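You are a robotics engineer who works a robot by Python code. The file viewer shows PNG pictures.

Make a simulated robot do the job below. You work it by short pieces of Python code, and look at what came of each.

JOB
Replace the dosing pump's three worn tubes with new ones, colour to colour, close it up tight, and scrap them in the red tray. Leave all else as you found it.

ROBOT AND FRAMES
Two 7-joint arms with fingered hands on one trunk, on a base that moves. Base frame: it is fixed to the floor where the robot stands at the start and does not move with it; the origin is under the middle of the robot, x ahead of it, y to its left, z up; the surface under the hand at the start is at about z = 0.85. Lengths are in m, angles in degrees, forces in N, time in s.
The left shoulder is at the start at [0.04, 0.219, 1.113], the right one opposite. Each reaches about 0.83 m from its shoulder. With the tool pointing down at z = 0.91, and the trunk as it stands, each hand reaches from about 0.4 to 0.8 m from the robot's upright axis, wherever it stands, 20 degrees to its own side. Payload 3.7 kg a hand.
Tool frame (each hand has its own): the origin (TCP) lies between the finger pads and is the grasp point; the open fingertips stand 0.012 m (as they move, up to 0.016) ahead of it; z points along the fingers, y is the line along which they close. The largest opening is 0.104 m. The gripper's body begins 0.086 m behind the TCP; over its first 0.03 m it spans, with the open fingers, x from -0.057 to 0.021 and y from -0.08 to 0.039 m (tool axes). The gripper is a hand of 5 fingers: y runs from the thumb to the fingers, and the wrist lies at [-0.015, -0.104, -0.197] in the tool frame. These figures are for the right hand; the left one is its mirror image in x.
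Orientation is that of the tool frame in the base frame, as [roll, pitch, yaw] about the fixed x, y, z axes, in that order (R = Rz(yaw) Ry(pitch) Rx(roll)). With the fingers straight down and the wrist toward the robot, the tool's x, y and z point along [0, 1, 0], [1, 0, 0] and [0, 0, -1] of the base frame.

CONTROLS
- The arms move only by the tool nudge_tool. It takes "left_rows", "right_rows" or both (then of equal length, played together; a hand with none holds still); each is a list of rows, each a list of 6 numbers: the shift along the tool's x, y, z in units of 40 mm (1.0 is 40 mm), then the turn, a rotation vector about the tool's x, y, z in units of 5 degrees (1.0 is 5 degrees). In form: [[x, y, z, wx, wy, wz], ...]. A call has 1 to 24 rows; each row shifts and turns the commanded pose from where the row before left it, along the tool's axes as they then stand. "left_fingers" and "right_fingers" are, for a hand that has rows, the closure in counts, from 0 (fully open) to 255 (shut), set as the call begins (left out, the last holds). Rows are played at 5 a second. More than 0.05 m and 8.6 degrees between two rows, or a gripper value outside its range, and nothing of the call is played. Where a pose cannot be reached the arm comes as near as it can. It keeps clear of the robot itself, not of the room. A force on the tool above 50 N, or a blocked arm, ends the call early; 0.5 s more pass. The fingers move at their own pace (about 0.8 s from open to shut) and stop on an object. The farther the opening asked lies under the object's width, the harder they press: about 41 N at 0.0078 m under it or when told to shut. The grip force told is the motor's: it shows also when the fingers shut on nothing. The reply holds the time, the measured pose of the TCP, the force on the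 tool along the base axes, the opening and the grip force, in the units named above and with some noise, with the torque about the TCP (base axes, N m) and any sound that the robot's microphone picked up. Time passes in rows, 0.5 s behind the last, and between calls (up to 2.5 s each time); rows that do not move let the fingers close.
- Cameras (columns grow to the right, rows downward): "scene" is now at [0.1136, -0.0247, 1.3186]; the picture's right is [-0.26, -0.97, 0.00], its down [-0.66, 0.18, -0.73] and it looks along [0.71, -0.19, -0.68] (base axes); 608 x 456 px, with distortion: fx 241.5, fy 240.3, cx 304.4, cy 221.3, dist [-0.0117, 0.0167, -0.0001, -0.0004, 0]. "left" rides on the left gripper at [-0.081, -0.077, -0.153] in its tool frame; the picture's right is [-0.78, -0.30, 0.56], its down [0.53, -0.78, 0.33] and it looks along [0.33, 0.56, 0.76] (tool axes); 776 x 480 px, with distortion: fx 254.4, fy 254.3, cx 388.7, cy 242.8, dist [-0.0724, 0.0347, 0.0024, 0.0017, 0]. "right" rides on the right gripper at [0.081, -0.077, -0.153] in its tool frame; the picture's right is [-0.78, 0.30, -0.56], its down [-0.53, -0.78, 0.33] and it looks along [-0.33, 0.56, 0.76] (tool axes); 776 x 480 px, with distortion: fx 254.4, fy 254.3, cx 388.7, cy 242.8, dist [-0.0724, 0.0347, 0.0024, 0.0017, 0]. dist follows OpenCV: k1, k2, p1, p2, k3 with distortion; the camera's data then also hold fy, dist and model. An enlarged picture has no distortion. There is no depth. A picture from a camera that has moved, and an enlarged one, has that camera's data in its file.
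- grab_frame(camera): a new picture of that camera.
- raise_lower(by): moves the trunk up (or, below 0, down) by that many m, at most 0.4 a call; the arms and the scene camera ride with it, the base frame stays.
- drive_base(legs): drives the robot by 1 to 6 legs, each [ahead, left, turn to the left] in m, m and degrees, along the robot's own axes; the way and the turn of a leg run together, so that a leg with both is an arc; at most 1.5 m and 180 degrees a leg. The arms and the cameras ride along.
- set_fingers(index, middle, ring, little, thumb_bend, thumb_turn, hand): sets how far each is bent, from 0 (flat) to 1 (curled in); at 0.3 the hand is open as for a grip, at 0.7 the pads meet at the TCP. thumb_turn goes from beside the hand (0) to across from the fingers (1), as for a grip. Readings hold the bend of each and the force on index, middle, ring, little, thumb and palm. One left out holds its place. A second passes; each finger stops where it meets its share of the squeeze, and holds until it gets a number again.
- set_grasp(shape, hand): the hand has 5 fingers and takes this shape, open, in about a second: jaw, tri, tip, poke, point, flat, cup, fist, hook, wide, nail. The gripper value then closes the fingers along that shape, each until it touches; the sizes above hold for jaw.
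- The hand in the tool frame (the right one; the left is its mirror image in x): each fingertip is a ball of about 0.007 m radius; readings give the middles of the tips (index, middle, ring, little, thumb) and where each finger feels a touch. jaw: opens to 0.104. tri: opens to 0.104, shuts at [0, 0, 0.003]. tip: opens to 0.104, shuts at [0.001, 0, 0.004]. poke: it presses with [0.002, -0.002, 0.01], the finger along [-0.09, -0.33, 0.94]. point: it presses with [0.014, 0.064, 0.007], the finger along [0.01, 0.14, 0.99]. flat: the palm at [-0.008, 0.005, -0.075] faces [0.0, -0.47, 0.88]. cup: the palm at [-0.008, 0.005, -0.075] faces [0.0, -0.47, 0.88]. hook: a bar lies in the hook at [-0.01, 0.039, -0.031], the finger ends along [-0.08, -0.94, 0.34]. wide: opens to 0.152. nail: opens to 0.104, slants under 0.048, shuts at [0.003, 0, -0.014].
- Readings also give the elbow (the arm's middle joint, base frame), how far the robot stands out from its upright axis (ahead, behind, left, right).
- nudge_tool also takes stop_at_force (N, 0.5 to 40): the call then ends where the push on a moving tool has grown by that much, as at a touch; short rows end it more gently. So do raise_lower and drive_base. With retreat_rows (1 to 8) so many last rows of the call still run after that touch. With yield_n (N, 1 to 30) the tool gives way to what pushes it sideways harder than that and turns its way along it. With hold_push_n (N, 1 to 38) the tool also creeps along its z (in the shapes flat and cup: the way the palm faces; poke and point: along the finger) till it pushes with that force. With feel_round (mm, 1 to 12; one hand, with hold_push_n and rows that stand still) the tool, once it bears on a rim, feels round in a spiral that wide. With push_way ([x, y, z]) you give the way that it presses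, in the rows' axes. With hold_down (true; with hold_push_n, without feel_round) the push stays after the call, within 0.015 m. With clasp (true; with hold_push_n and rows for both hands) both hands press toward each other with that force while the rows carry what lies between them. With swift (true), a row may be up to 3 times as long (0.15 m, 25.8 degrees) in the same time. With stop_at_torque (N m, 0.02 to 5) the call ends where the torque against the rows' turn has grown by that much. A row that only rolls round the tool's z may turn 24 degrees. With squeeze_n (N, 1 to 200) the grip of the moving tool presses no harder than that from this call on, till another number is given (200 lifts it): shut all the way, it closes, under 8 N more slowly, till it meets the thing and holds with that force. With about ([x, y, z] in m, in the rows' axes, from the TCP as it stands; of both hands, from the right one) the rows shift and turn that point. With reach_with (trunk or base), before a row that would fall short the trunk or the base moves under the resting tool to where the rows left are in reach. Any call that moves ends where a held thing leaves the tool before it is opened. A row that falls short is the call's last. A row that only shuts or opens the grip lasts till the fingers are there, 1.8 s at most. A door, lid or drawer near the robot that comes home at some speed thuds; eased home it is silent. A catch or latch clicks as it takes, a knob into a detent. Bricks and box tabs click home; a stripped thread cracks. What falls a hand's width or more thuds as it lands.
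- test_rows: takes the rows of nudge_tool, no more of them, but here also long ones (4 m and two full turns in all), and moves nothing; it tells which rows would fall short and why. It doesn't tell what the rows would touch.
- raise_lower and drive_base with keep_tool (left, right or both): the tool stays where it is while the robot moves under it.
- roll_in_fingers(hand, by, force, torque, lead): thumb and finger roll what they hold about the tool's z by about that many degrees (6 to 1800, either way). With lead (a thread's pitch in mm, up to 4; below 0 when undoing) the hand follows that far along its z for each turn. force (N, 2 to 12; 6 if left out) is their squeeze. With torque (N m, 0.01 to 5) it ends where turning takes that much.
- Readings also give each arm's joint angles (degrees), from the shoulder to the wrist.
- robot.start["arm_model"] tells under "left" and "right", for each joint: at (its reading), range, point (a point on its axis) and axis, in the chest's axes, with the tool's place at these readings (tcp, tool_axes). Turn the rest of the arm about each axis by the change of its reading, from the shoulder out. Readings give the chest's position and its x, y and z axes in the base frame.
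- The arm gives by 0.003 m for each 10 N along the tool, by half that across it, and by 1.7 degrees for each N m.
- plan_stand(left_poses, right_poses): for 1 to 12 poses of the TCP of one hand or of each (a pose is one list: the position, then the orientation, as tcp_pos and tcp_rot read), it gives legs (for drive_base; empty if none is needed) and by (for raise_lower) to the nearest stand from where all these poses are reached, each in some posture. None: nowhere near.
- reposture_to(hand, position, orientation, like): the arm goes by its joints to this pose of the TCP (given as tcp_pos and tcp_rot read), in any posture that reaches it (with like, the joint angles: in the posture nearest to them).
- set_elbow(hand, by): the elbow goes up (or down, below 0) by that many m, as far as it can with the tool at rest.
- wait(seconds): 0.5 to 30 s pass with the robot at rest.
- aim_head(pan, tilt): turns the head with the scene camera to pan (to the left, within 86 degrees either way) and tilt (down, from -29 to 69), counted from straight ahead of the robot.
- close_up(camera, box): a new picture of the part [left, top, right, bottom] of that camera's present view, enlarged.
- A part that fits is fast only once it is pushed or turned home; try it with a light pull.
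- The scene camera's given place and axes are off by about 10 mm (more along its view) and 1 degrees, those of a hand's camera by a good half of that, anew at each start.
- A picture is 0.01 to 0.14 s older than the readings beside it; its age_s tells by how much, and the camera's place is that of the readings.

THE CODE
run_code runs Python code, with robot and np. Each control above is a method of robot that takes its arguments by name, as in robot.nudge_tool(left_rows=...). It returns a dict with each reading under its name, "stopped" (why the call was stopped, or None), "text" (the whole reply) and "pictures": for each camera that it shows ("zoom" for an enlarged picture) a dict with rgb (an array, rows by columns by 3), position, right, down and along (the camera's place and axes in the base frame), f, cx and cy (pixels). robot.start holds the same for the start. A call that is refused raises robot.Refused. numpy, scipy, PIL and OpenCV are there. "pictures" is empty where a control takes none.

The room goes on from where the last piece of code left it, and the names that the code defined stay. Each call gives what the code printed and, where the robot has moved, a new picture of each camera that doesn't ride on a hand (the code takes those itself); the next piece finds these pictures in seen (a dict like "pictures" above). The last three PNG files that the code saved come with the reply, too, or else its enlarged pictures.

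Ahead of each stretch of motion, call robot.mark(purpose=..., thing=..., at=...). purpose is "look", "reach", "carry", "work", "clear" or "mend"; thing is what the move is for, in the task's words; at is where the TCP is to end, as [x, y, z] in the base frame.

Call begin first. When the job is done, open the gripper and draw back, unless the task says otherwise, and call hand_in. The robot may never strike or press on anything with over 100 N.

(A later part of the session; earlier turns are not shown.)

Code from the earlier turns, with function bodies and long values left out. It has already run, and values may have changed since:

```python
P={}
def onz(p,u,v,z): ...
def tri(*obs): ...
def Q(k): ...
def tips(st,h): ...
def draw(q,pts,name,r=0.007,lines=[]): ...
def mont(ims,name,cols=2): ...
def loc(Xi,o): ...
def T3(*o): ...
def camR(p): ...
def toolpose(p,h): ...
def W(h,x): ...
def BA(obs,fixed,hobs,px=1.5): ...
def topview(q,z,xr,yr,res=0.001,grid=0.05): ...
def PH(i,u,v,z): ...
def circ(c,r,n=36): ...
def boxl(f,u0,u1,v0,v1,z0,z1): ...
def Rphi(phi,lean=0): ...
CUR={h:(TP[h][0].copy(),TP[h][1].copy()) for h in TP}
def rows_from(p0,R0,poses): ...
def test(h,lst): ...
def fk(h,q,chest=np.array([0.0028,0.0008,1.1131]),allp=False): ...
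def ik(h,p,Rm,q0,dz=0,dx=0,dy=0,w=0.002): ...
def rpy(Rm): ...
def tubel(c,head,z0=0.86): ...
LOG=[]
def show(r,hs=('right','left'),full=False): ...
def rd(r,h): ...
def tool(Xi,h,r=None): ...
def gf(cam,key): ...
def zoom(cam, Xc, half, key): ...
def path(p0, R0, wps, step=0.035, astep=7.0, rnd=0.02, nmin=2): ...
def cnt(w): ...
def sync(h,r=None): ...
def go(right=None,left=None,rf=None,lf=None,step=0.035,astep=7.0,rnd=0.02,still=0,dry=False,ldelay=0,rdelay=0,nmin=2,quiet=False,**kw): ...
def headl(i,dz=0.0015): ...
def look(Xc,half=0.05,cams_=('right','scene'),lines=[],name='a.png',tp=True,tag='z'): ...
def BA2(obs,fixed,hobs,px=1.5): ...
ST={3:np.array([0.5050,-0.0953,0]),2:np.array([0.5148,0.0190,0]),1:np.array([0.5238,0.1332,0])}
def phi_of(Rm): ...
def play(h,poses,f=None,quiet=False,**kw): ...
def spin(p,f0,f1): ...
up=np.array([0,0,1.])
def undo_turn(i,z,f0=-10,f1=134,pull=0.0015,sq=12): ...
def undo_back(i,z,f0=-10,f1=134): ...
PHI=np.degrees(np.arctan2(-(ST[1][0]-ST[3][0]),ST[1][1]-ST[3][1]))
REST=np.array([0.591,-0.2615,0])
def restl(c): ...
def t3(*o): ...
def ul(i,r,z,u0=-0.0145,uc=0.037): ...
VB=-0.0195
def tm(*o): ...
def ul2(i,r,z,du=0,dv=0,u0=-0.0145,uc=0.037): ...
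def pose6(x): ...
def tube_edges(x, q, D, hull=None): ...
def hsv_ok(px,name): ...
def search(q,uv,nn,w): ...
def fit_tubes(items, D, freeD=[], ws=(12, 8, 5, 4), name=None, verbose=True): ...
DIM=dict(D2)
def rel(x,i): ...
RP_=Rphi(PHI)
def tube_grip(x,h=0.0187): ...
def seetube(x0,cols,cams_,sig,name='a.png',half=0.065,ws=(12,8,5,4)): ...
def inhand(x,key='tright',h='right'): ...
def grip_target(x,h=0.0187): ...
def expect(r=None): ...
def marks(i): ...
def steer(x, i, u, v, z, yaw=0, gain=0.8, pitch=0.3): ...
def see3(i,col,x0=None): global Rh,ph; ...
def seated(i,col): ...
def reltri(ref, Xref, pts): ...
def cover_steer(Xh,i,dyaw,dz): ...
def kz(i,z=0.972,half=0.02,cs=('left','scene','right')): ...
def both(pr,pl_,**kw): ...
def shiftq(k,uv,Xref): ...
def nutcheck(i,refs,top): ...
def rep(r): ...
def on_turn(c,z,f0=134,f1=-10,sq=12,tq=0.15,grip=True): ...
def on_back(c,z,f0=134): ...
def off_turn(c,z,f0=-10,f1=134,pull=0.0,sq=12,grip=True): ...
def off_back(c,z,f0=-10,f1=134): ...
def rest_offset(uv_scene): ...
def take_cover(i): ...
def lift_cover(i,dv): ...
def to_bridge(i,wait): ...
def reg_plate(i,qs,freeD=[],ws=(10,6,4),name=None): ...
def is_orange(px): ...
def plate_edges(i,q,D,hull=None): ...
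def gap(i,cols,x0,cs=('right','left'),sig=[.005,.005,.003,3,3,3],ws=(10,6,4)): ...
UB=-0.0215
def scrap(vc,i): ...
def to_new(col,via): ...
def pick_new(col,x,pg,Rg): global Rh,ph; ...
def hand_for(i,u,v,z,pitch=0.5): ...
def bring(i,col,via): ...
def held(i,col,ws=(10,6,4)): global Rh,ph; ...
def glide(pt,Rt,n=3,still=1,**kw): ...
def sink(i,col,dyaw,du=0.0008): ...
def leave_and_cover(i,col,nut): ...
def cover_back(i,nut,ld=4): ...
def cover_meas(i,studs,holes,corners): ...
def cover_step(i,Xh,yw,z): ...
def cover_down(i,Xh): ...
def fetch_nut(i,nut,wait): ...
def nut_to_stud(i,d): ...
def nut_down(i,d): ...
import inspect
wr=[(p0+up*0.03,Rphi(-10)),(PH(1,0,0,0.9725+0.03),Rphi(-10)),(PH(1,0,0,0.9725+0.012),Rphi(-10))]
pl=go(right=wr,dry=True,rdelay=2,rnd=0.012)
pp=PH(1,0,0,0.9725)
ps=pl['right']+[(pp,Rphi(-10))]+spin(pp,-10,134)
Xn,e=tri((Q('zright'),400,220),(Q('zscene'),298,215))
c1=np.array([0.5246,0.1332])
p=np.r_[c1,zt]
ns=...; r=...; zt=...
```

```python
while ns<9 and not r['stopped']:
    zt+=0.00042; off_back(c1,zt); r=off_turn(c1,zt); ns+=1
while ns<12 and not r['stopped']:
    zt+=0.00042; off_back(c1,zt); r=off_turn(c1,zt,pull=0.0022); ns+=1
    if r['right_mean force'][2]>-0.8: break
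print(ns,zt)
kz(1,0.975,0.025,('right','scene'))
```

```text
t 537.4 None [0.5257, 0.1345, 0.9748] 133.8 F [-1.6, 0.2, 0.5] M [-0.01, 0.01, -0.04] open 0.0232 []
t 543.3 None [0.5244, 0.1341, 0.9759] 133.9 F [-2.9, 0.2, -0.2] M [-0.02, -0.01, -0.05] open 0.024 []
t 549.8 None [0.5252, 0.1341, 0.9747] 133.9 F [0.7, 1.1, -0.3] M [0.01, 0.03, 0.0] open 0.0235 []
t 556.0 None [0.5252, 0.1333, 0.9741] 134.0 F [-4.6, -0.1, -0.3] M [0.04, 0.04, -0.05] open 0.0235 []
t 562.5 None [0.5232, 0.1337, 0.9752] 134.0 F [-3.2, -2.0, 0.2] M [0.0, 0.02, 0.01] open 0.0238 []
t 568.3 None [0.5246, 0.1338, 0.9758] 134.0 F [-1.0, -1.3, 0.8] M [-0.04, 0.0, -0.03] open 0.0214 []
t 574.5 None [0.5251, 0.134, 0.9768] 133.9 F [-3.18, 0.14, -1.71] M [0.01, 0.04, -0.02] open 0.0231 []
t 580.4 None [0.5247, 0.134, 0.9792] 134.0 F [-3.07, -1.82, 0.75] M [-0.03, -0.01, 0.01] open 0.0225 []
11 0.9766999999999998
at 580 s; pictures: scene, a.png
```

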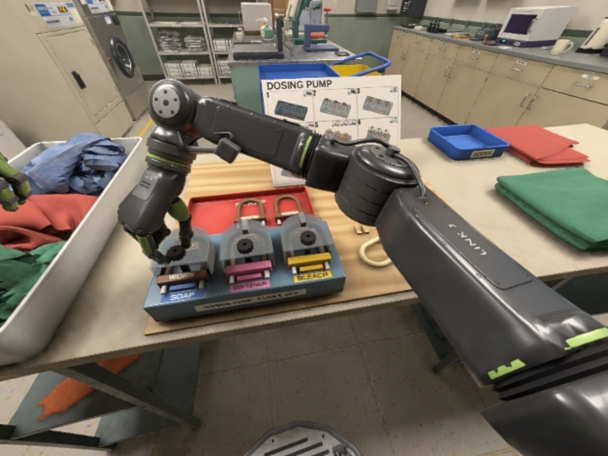

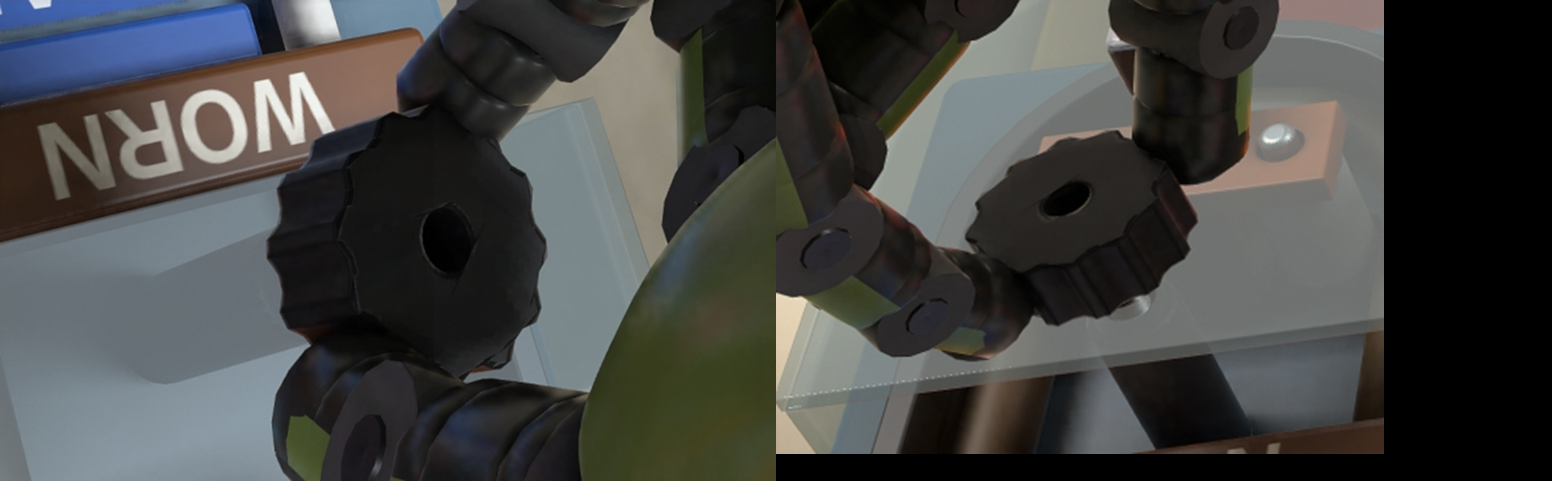

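```python
robot.mark(purpose='carry',thing='thumb nut of the soap head',at=[0.591,-0.2615,0.882])
p0,R0=CUR['right']
d=np.array([-0.0008,-0.0005,0])
r=play('right',[(p0+d+up*z,R0) for z in (0.002,0.006,0.011,0.016,0.02)],stop_at_force=5)
kz(1,0.995,0.025,('right','scene'))
```

```text
t 581.8 stopped: None
  right [0.5231, 0.1337, 0.9976] [179.6, 0.0, -136.0] F [0.1, 0.3, -0.1] M [0.0, -0.01, -0.01] open 0.026 grip 5.2 [4.8, 0.0, 0.0, 0.1, 4.8, 0.0]
  > right joints allow a turn about the tool's z of: [190.0, -30.0]
at 582 s; pictures: scene, a.png
```

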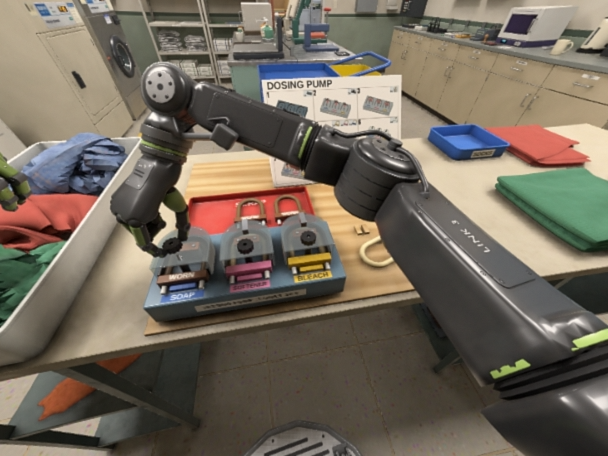

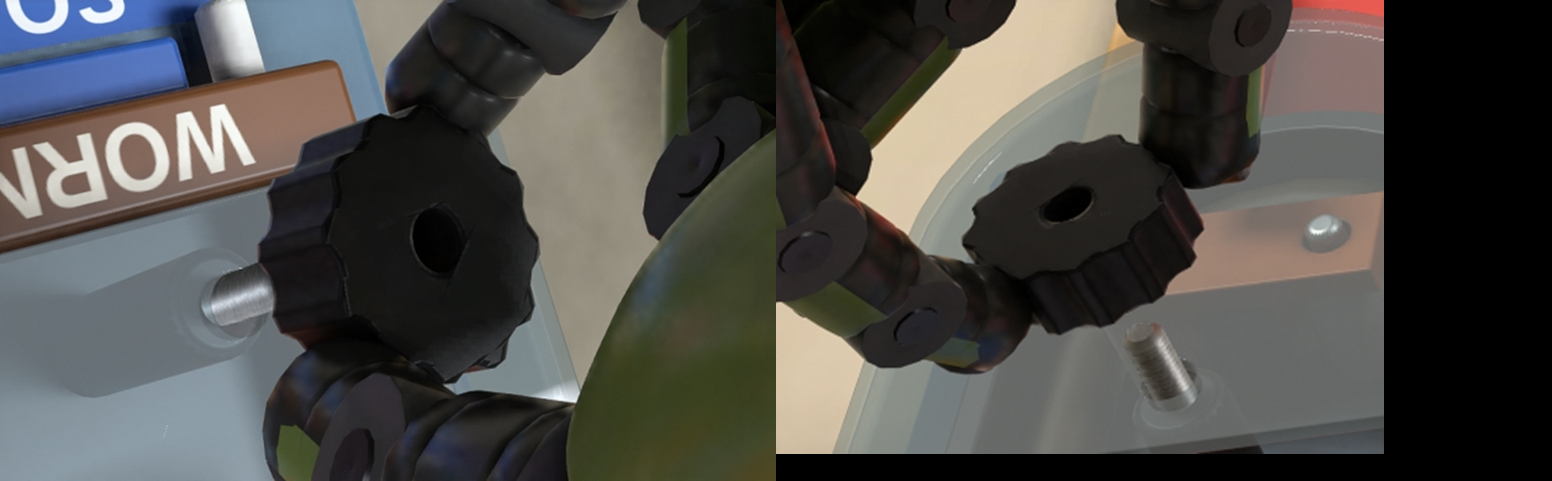

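```python
print(REST)
p0,R0=CUR['right'];RL=Rphi(PHI-90);sync('left')
wr=[(np.r_[p0[:2]+[0,-0.01],1.018],Rphi(131)),(np.array([0.56,-0.195,1.015]),Rphi(100)),(np.r_[REST[:2],0.96],Rphi(85)),(np.r_[REST[:2],0.90],Rphi(85))]
wl=[(PH(1,0.058,0.03,1.05),RL),(PH(1,0.055,0.0005,1.025),RL),(PH(1,0.055,0.0005,1.0),RL)]
pl=go(right=wr,left=wl,ldelay=6,dry=True,rnd=0.015)
for a,b in zip(pl['right'],pl['left']): print(a[0].round(3),b[0].round(3))
```

```text
[ 0.591  -0.2615  0.    ]
16 rows: ['every row is in reach']
[0.524 0.123 1.014] [0.619 0.371 1.058]
[0.527 0.092 1.018] [0.619 0.371 1.058]
[0.531 0.059 1.017] [0.619 0.371 1.058]
[0.535 0.025 1.017] [0.619 0.371 1.058]
[ 0.539 -0.009  1.017] [0.619 0.371 1.058]
[ 0.543 -0.042  1.016] [0.619 0.371 1.058]
[ 0.546 -0.076  1.016] [0.616 0.354 1.058]
[ 0.55  -0.109  1.016] [0.611 0.322 1.056]
[ 0.554 -0.143  1.015] [0.606 0.29  1.055]
[ 0.558 -0.176  1.015] [0.6   0.257 1.054]
[ 0.565 -0.206  1.006] [0.595 0.225 1.053]
[ 0.576 -0.23   0.986] [0.59  0.193 1.051]
[ 0.588 -0.255  0.965] [0.585 0.162 1.049]
[ 0.591 -0.261  0.935] [0.58  0.136 1.031]
[ 0.591 -0.262  0.912] [0.579 0.129 1.011]
[ 0.591 -0.262  0.9  ] [0.579 0.129 1.   ]
at 582 s; pictures: scene
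```

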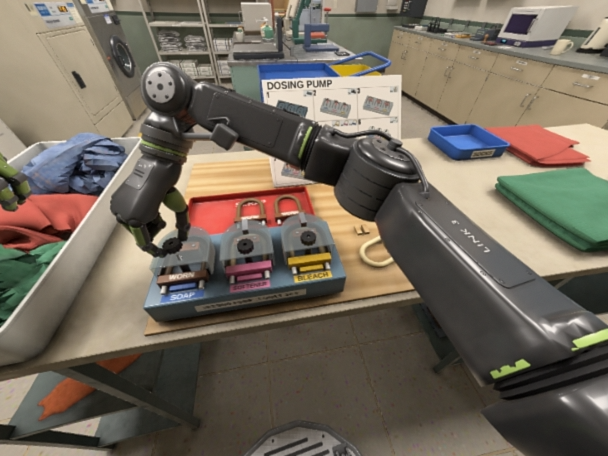

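```python
r=go(right=wr,left=wl,ldelay=6,rnd=0.015,still=1)
print(r['right_fingertips'],r['left_fingertips'])
look(np.r_[REST[:2],0.885],0.04,('right','scene'),lines=restl(np.r_[REST[:2],0]),name='a.png')
look(PH(1,0.04,0,0.975),0.05,('left','scene'),name='b.png',tag='y',lines=boxl(lambda u,v,z:PH(1,u,v,z),0.04,0.071,-0.005,0.005,0.9575,0.972))
```

```text
t 586.4 stopped: None
  right [0.5926, -0.2581, 0.8977] [179.9, -0.1, 174.9] F [0.4, -0.5, 0.2] M [-0.01, 0.01, -0.02] open 0.0244 grip 5.3 [4.9, 0.1, 0.0, 0.0, 4.8, 0.0]
  left [0.5778, 0.1282, 1.001] [-179.9, -0.2, -4.8] F [0.0, 0.1, 0.0] M [0.02, 0.0, 0.02] open 0.0343 grip 0.0 [0.0, 0.0, 0.0, 0.0, 0.0, 0.1]
  > left joints allow a turn about the tool's z of: [110.0, -230.0]
  > right joints allow a turn about the tool's z of: [220.0, -110.0]
   err right [ 1.6  3.4 -2.3] [ 0.1  0.1 -0.1]
   err left [-0.9 -1.   1. ] [ 0.1 -0.2 -0.1]
[[-0.001, 0.0181, 0.0035], [-0.0094, -0.0015, -0.0583], [-0.0245, -0.0039, -0.0646], [-0.0372, -0.0054, -0.0697], [0.0, -0.0212, 0.0026]] [[-0.0093, 0.0237, 0.0041], [0.0091, 0.0242, 0.0044], [0.0252, -0.0075, -0.0557], [0.0361, -0.0078, -0.0615], [-0.0006, -0.025, 0.0032]]
at 586 s; pictures: scene, a.png, b.png
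```

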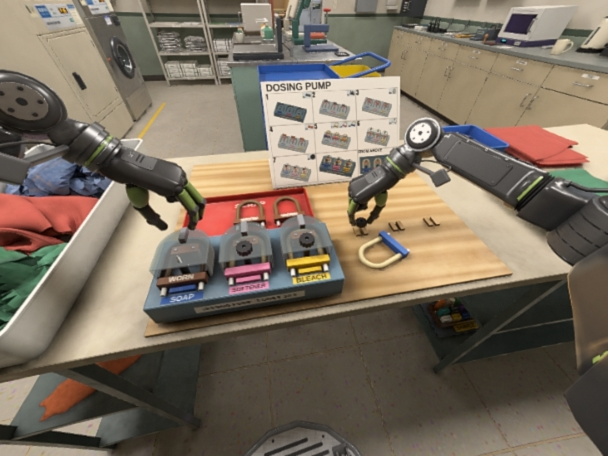

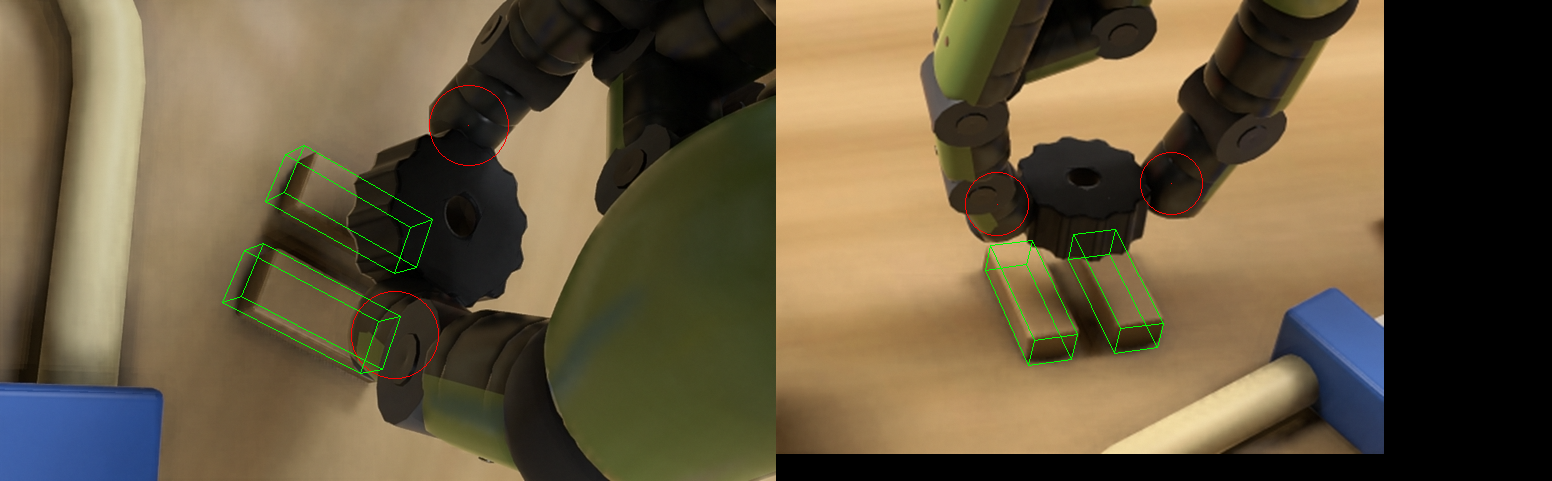

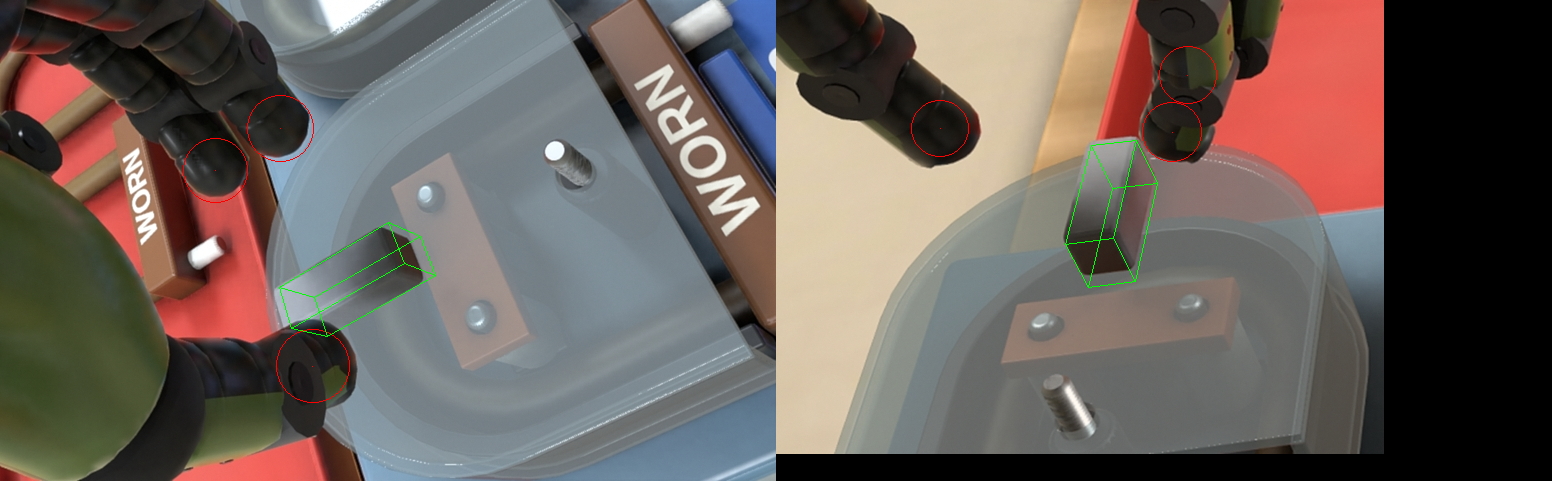

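```python
Xn,e=tri((Q('zright'),462,215),(Q('zscene'),307,177));print(Xn,e)
# fit the nut's top outline to get its lean
ptsr=[(520,228),(516,178),(495,146),(523,262),(503,290),(470,302),(430,285),(404,255),(396,218),(404,180),(430,150)]
print(np.round(tool(Xn,'right')*1000,1))
for k,uv in (('zright',(303,146)),('zscene',(1075-776,333))): pass
sync('right');sync('left')
d=np.r_[np.array([0.5913,-0.2616])-Xn[:2],0];print(d)
ls=[circ(Xn,0.0147),circ(Xn-up*0.012,0.0147),circ(Xn-up*0.017,0.008)]
mont([draw(Q('z'+k),[],None,lines=ls) for k in ('right','scene')],'a.png')
```

```text
[ 0.5941 -0.2586  0.8996] [0.6, 0.6]
[-1.6 -0.4 -1.9]
[-0.0028 -0.003   0.    ]
at 586 s; pictures: a.png
```

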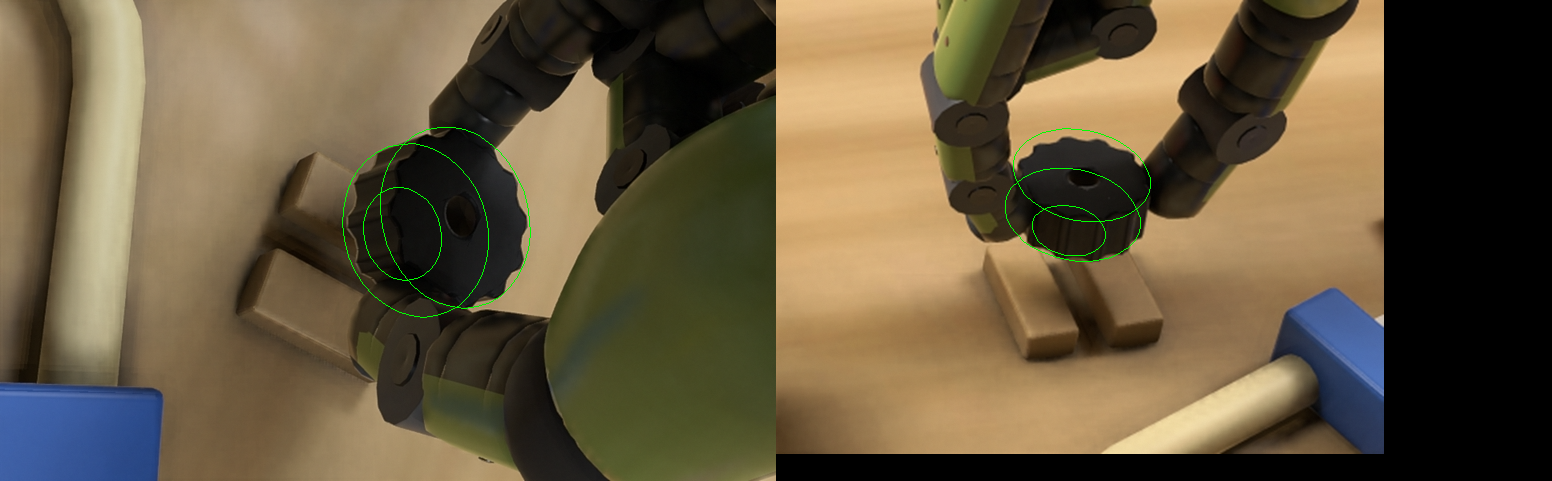

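```python
p0,R0=CUR['right'];d=np.array([-0.0015,-0.003,0])
pr=[(p0+d*min(1,z/0.005)-up*z,Rphi(85)) for z in (0.002,0.005,0.008,0.010,0.012,0.014,0.016,0.018,0.020)]
pl0=CUR['left'][0];pt=PH(1,0.0558,0.0005,0.982)
pl_=[(pl0+(pt-pl0)*t,RL) for t in (0.15,0.4,0.65,0.85,1.0)]
r=both(pr,pl_,stop_at_force=2.5)
look(np.r_[REST[:2],0.88],0.035,('right','scene'),name='a.png',tp=False)
```

```text
t 588.7 stopped: stopped in row 9 (right hand): the force on the tool changed by as much as was asked; the commanded pose now lies on the row's line, as far along as the tool got
  right [0.5905, -0.2628, 0.8823] [179.9, -0.1, 174.9] F [0.1, -0.7, 1.3] M [0.04, -0.03, 0.0] open 0.0232 grip 7.3 [6.3, 0.1, 0.0, 0.0, 6.6, 0.0]
  left [0.5794, 0.1297, 0.9815] [-179.9, 0.4, -4.9] F [0.3, -0.1, 0.3] M [0.01, 0.03, -0.01] open 0.0343 grip 0.0 [0.1, 0.0, 0.1, 0.0, 0.1, 0.0]
  > left joints allow a turn about the tool's z of: [110.0, -230.0]
  > right joints allow a turn about the tool's z of: [220.0, -110.0]
  > stopped in row 9 (right hand): the force on the tool changed by as much as was asked; the commanded pose now lies on the row's line, as far along as the tool got
at 589 s; pictures: scene, a.png
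```

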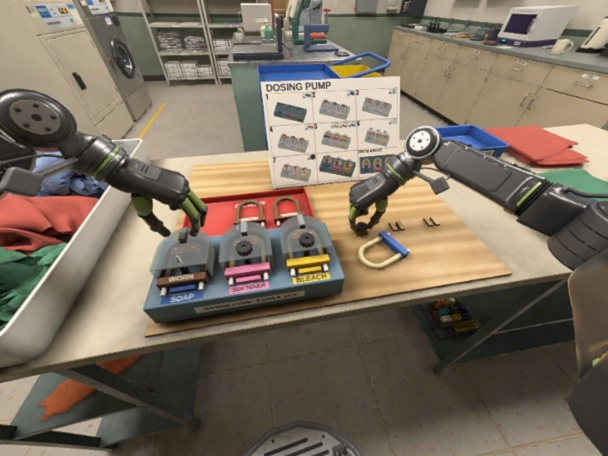

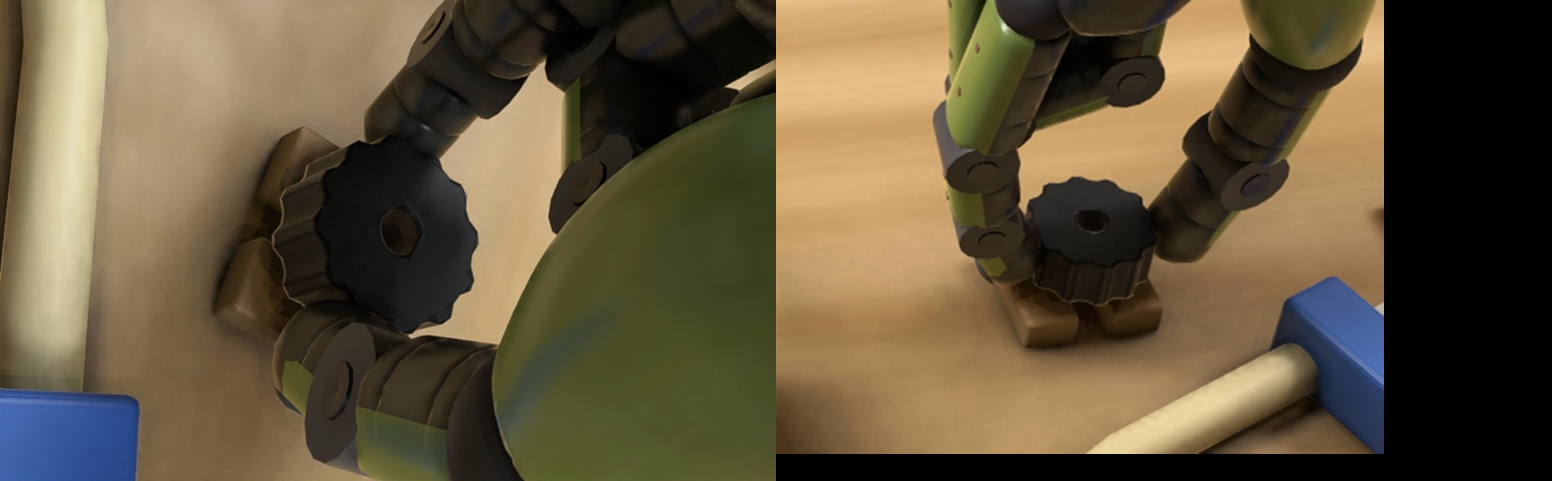

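```python
r=take_cover(1)
look(np.r_[REST[:2],0.88],0.03,('right','scene'),name='a.png',tp=False)
look(PH(1,0.045,0,0.968),0.04,('left','scene'),name='b.png',tag='y',lines=boxl(lambda u,v,z:PH(1,u,v,z),0.04,0.071,-0.005,0.005,0.9575,0.972))
print([loc(t,ST[1]).round(4) for t in tips(LOG[-1],'left')[[0,1,4]]])
```

```text
t 590.3 stopped: None
  right [0.5909, -0.2655, 0.9281] [179.9, -0.1, 174.9] F [-1.0, 1.5, -0.2] M [-0.03, -0.02, 0.0] open 0.0404 grip 0.1 [0.1, 0.1, 0.1, 0.1, 0.0, 0.0]
  left [0.5793, 0.1281, 0.9715] [-179.9, -0.1, -4.8] F [-0.2, -0.1, -0.2] M [-0.02, -0.02, 0.01] open 0.0343 grip 0.1 [0.0, 0.0, 0.0, 0.0, 0.0, 0.0]
  > left joints allow a turn about the tool's z of: [120.0, -230.0]
  > right joints allow a turn about the tool's z of: [230.0, -110.0]
[array([ 0.0464, -0.0242,  0.9673]), array([ 0.0648, -0.0247,  0.9671]), array([0.0552, 0.0245, 0.9683])]
at 590 s; pictures: scene, a.png, b.png
```

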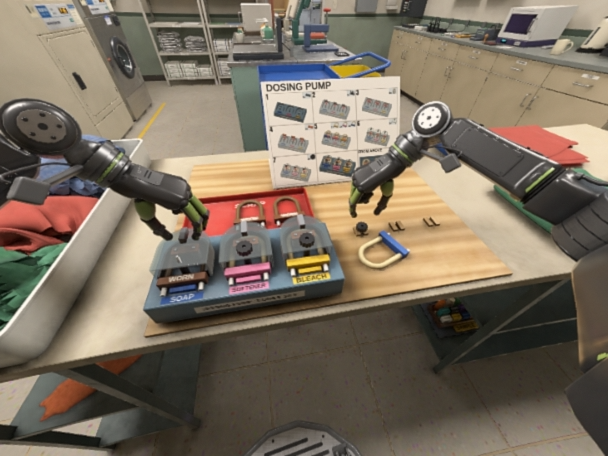

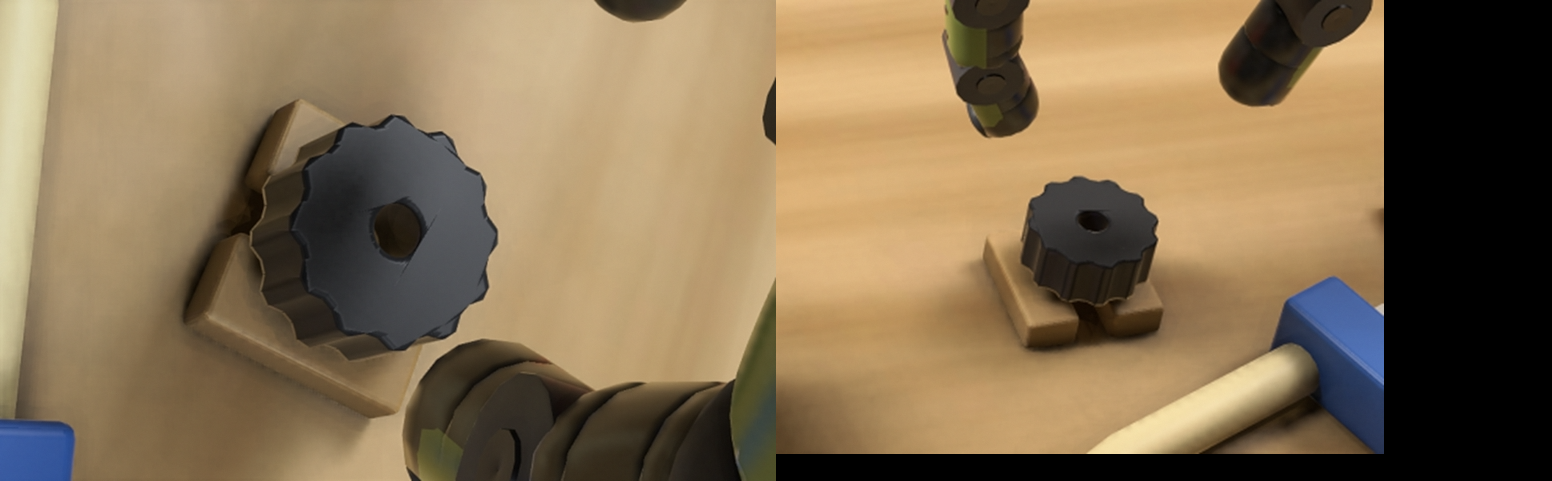

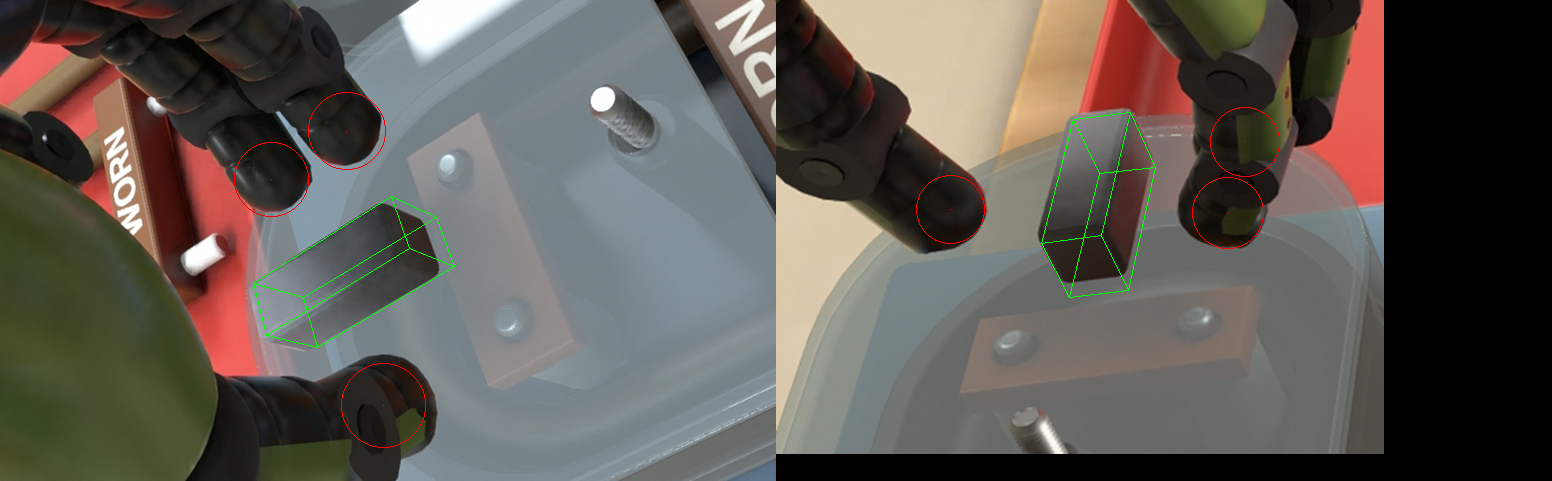

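```python
NUT1,e=tri((Q('zright'),396,232),(Q('zscene'),316,220));print(NUT1,e,onz(Q('zright'),396,232,0.885),onz(Q('zscene'),316,220,0.885))
r=lift_cover(1,-0.0003)
look(PH(1,0.02,0,0.965),0.06,('left','scene'),name='b.png',tag='y',tp=False)
```

```text
[ 0.589  -0.2617  0.8857] [0.5, 0.5] [ 0.5888 -0.2617  0.885 ] [ 0.5903 -0.2621  0.885 ]
t 592.6 stopped: None
  left [0.5792, 0.1283, 0.9715] [179.9, 0.0, -4.9] F [0.3, 0.5, 0.0] M [0.02, 0.0, -0.06] open 0.0075 grip 14.5 [5.9, 7.4, 0.1, 0.0, 13.8, 0.1]
  > left joints allow a turn about the tool's z of: [120.0, -230.0]
t 594.2 stopped: None
  left [0.5788, 0.1298, 0.999] [179.9, 0.0, -4.9] F [-0.2, -0.3, -0.3] M [0.0, -0.06, 0.0] open 0.0068 grip 15.5 [5.7, 8.3, 0.0, 0.1, 14.0, 0.1]
  > left joints allow a turn about the tool's z of: [110.0, -230.0]
   err left [0.2 0.9 2. ] [-0.1  0.  -0.2]
at 594 s; pictures: scene, b.png
```

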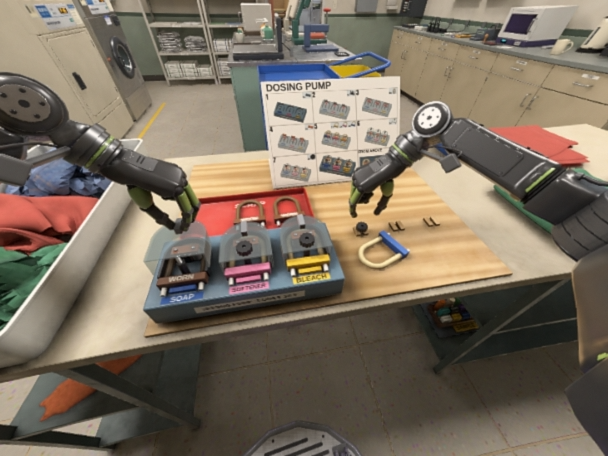

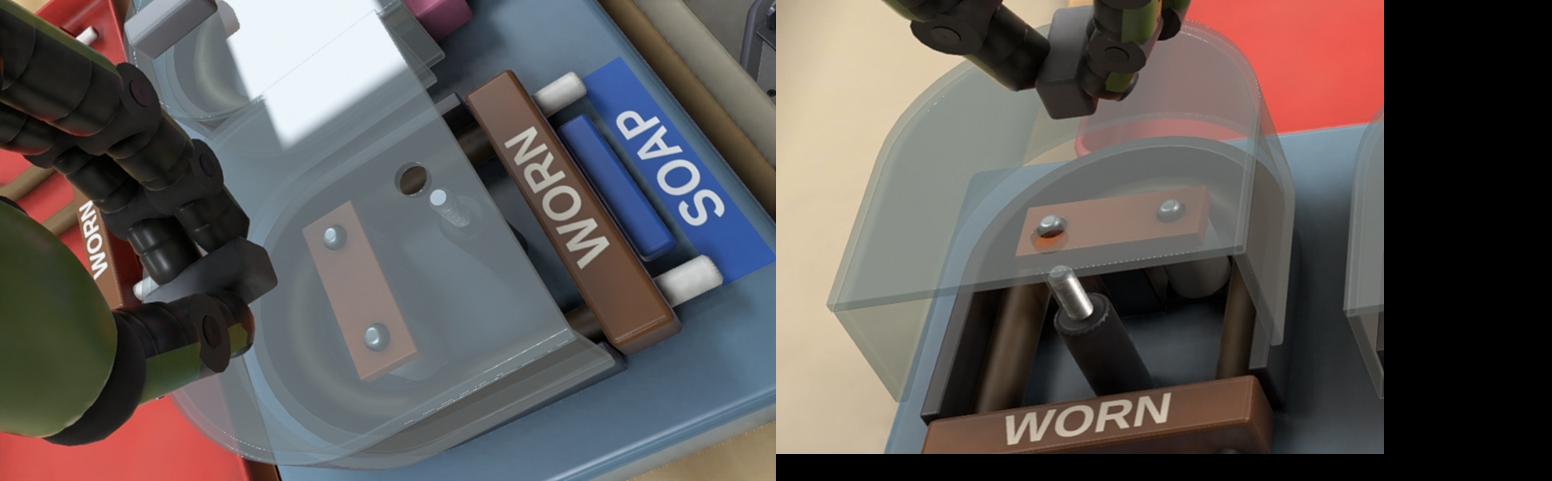

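```python
pl0,RL=CUR['left'];sync('right')
WAIT1=np.array([0.62,0.345,1.068]);RW=Rphi(-72)
wl=[(pl0+up*0.055,RL),(WAIT1,RW)]
wr=[(np.array([0.58,-0.25,1.0]),Rphi(70)),(np.array([0.55,-0.15,1.03]),Rphi(48)),(PH(1,UB,VB-0.02,1.025),Rphi(PHI+4)),(PH(1,UB,VB,1.0),RP_),(PH(1,UB,VB,0.975),RP_)]
pl=go(right=wr,left=wl,dry=True,rdelay=0,rnd=0.015)
for a,b in zip(pl['right'],pl['left']): print(a[0].round(3),round(phi_of(a[1])),b[0].round(3))
# reach of the later steps
ps=[(PH(1,UB,VB,0.9358),RP_),(PH(1,UB,VB,1.008),RP_),(PH(3,0.15,0.218+VB,1.008),RP_),(PH(3,0.172,0.218+VB,0.96),RP_),(PH(3,0.172,0.218+VB,0.878),RP_)]
t=robot.test_rows(right_rows=rows_from(*CUR['right'],wr+ps),left_rows=rows_from(*CUR['left'],wl+[wl[-1]]*8));print(t['text'])
```

```text
16 rows: ['every row is in reach']
[ 0.588 -0.262  0.946] 81 [0.579 0.129 1.015]
[ 0.583 -0.255  0.978] 74 [0.579 0.13  1.046]
[ 0.577 -0.239  1.003] 68 [0.584 0.155 1.054]
[ 0.568 -0.209  1.012] 61 [0.59  0.186 1.056]
[ 0.558 -0.178  1.022] 54 [0.596 0.218 1.059]
[ 0.55  -0.147  1.029] 47 [0.602 0.249 1.061]
[ 0.543 -0.114  1.029] 41 [0.608 0.281 1.063]
[ 0.536 -0.081  1.029] 34 [0.614 0.312 1.066]
[ 0.529 -0.048  1.028] 28 [0.618 0.334 1.067]
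[ 0.522 -0.015  1.027] 21 [0.62  0.345 1.068]
[0.515 0.018 1.027] 15 [0.62  0.345 1.068]
[0.508 0.051 1.026] 8 [0.62  0.345 1.068]
[0.502 0.084 1.025] 2 [0.62  0.345 1.068]
[0.5   0.109 1.008] -3 [0.62  0.345 1.068]
[0.501 0.115 0.987] -5 [0.62  0.345 1.068]
[0.501 0.116 0.975] -5 [0.62  0.345 1.068]
every row is in reach
left fingertips at the last pose, as now bent (base frame): [[0.616, 0.333, 1.065], [0.63, 0.339, 1.064], [0.642, 0.358, 1.133], [0.653, 0.362, 1.138], [0.616, 0.356, 1.065]]
right fingertips at the last pose, as now bent (base frame): [[0.717, 0.089, 0.874], [0.685, 0.082, 0.925], [0.68, 0.067, 0.933], [0.678, 0.056, 0.94], [0.662, 0.093, 0.875]]
at 594 s; pictures: scene
```

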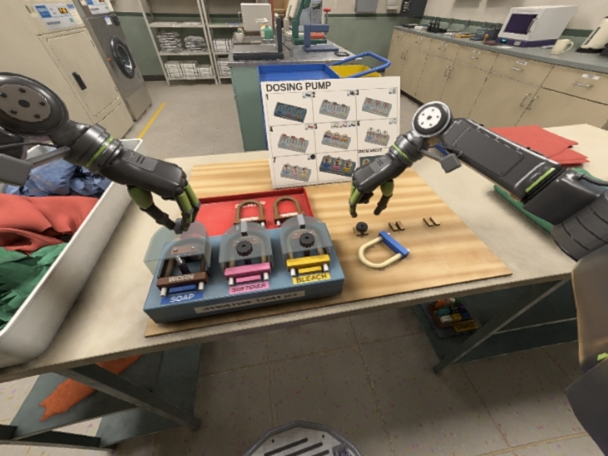

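```python
robot.mark(purpose='reach',thing='worn soap tube',at=[float(a) for a in PH(1,UB,VB,0.9358)])
r=go(right=wr,left=wl,rf=cnt(0.026),rnd=0.015,still=1)
x0=list(PH(1,-0.0213,0.0005,0.917))+[0,0,PHI]
look(PH(1,0.01,0,0.945),0.06,('right','scene','left'),name='a.png')
import re
src=inspect.getsource(fit_tubes);print(src)
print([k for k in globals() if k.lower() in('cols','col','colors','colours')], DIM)
```

```text
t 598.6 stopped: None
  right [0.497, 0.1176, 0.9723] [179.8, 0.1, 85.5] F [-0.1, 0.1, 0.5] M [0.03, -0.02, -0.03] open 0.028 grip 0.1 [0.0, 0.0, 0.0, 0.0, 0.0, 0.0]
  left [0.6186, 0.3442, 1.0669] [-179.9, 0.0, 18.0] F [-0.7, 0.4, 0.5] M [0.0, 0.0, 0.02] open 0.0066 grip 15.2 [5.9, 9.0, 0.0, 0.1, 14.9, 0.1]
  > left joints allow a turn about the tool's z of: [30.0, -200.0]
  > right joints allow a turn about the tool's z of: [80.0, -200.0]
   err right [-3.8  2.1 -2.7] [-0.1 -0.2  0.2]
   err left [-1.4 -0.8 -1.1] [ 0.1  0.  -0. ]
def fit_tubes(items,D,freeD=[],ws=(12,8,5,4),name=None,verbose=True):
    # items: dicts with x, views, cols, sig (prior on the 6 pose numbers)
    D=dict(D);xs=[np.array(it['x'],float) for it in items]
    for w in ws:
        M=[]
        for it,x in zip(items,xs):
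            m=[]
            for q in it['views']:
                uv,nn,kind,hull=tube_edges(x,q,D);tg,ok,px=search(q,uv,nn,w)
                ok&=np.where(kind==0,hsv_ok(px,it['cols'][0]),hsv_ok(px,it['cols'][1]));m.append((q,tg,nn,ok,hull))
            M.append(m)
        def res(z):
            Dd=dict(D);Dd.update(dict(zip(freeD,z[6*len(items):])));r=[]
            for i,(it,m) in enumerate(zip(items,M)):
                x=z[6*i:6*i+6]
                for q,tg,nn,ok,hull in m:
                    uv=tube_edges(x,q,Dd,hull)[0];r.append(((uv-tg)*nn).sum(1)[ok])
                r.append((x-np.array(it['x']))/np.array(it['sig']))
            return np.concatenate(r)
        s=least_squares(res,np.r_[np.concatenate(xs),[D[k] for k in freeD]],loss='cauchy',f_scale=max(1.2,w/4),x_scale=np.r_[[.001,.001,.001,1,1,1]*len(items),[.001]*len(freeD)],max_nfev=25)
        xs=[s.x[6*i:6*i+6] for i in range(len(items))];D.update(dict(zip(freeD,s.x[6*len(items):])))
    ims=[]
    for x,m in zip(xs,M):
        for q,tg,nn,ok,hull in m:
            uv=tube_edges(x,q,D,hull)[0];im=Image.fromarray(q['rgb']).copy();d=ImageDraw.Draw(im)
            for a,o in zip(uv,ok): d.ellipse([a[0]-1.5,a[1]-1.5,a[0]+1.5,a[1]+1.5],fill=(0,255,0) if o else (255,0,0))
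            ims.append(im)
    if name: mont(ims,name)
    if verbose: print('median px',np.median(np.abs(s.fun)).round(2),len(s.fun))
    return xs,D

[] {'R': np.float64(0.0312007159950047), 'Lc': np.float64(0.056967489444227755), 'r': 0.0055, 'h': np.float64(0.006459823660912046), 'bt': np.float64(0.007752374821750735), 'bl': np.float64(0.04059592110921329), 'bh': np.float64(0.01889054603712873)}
at 599 s; pictures: scene, a.png
```

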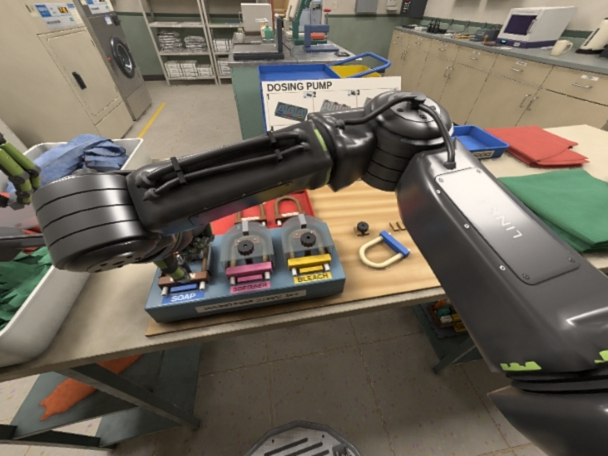

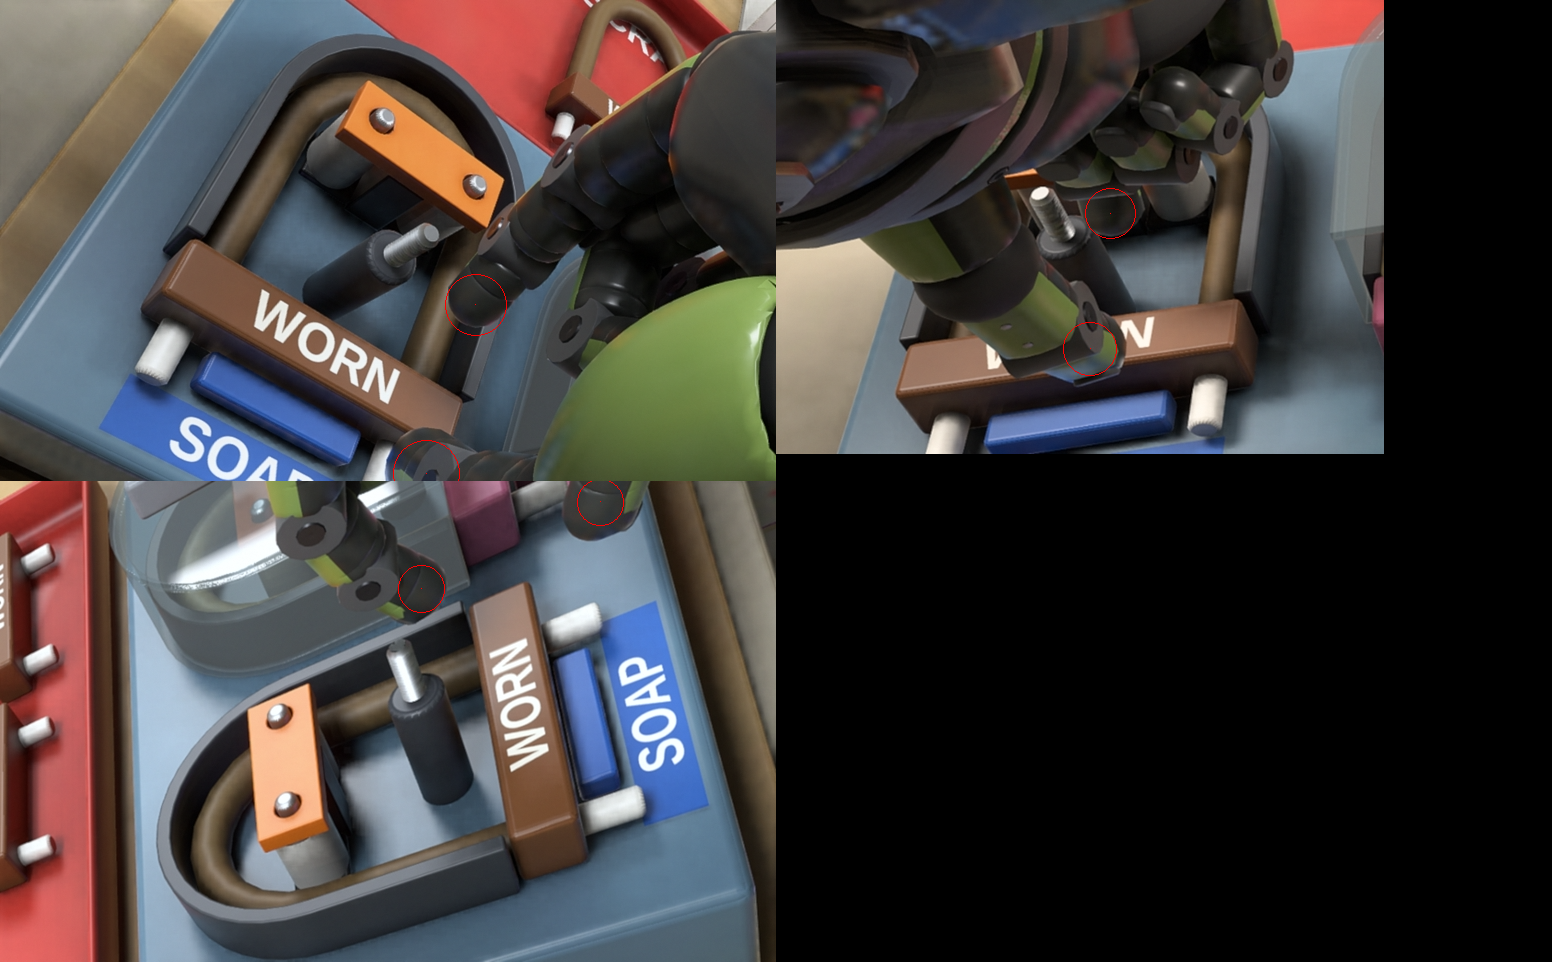

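```python
x=gap(1,('worn','brown'),x0)
print(loc(rd(LOG[-1],'right')[0],ST[1]),loc(toolpose(P['tright'],'right')[0],ST[1]))
```

```text
plate shifts mm [[1.9, 0.7], [0.8, 0.2]] [38, 38]
median px 0.42 159
bridge [-21.5   1.2 917.8  -0.3   0.4  -0.4] loop centre [ 35.5   0.8 923.9]
[-0.0254 -0.0177  0.9723] [-0.025  -0.0166  0.9723]
at 599 s; pictures: b.png, a.png
```

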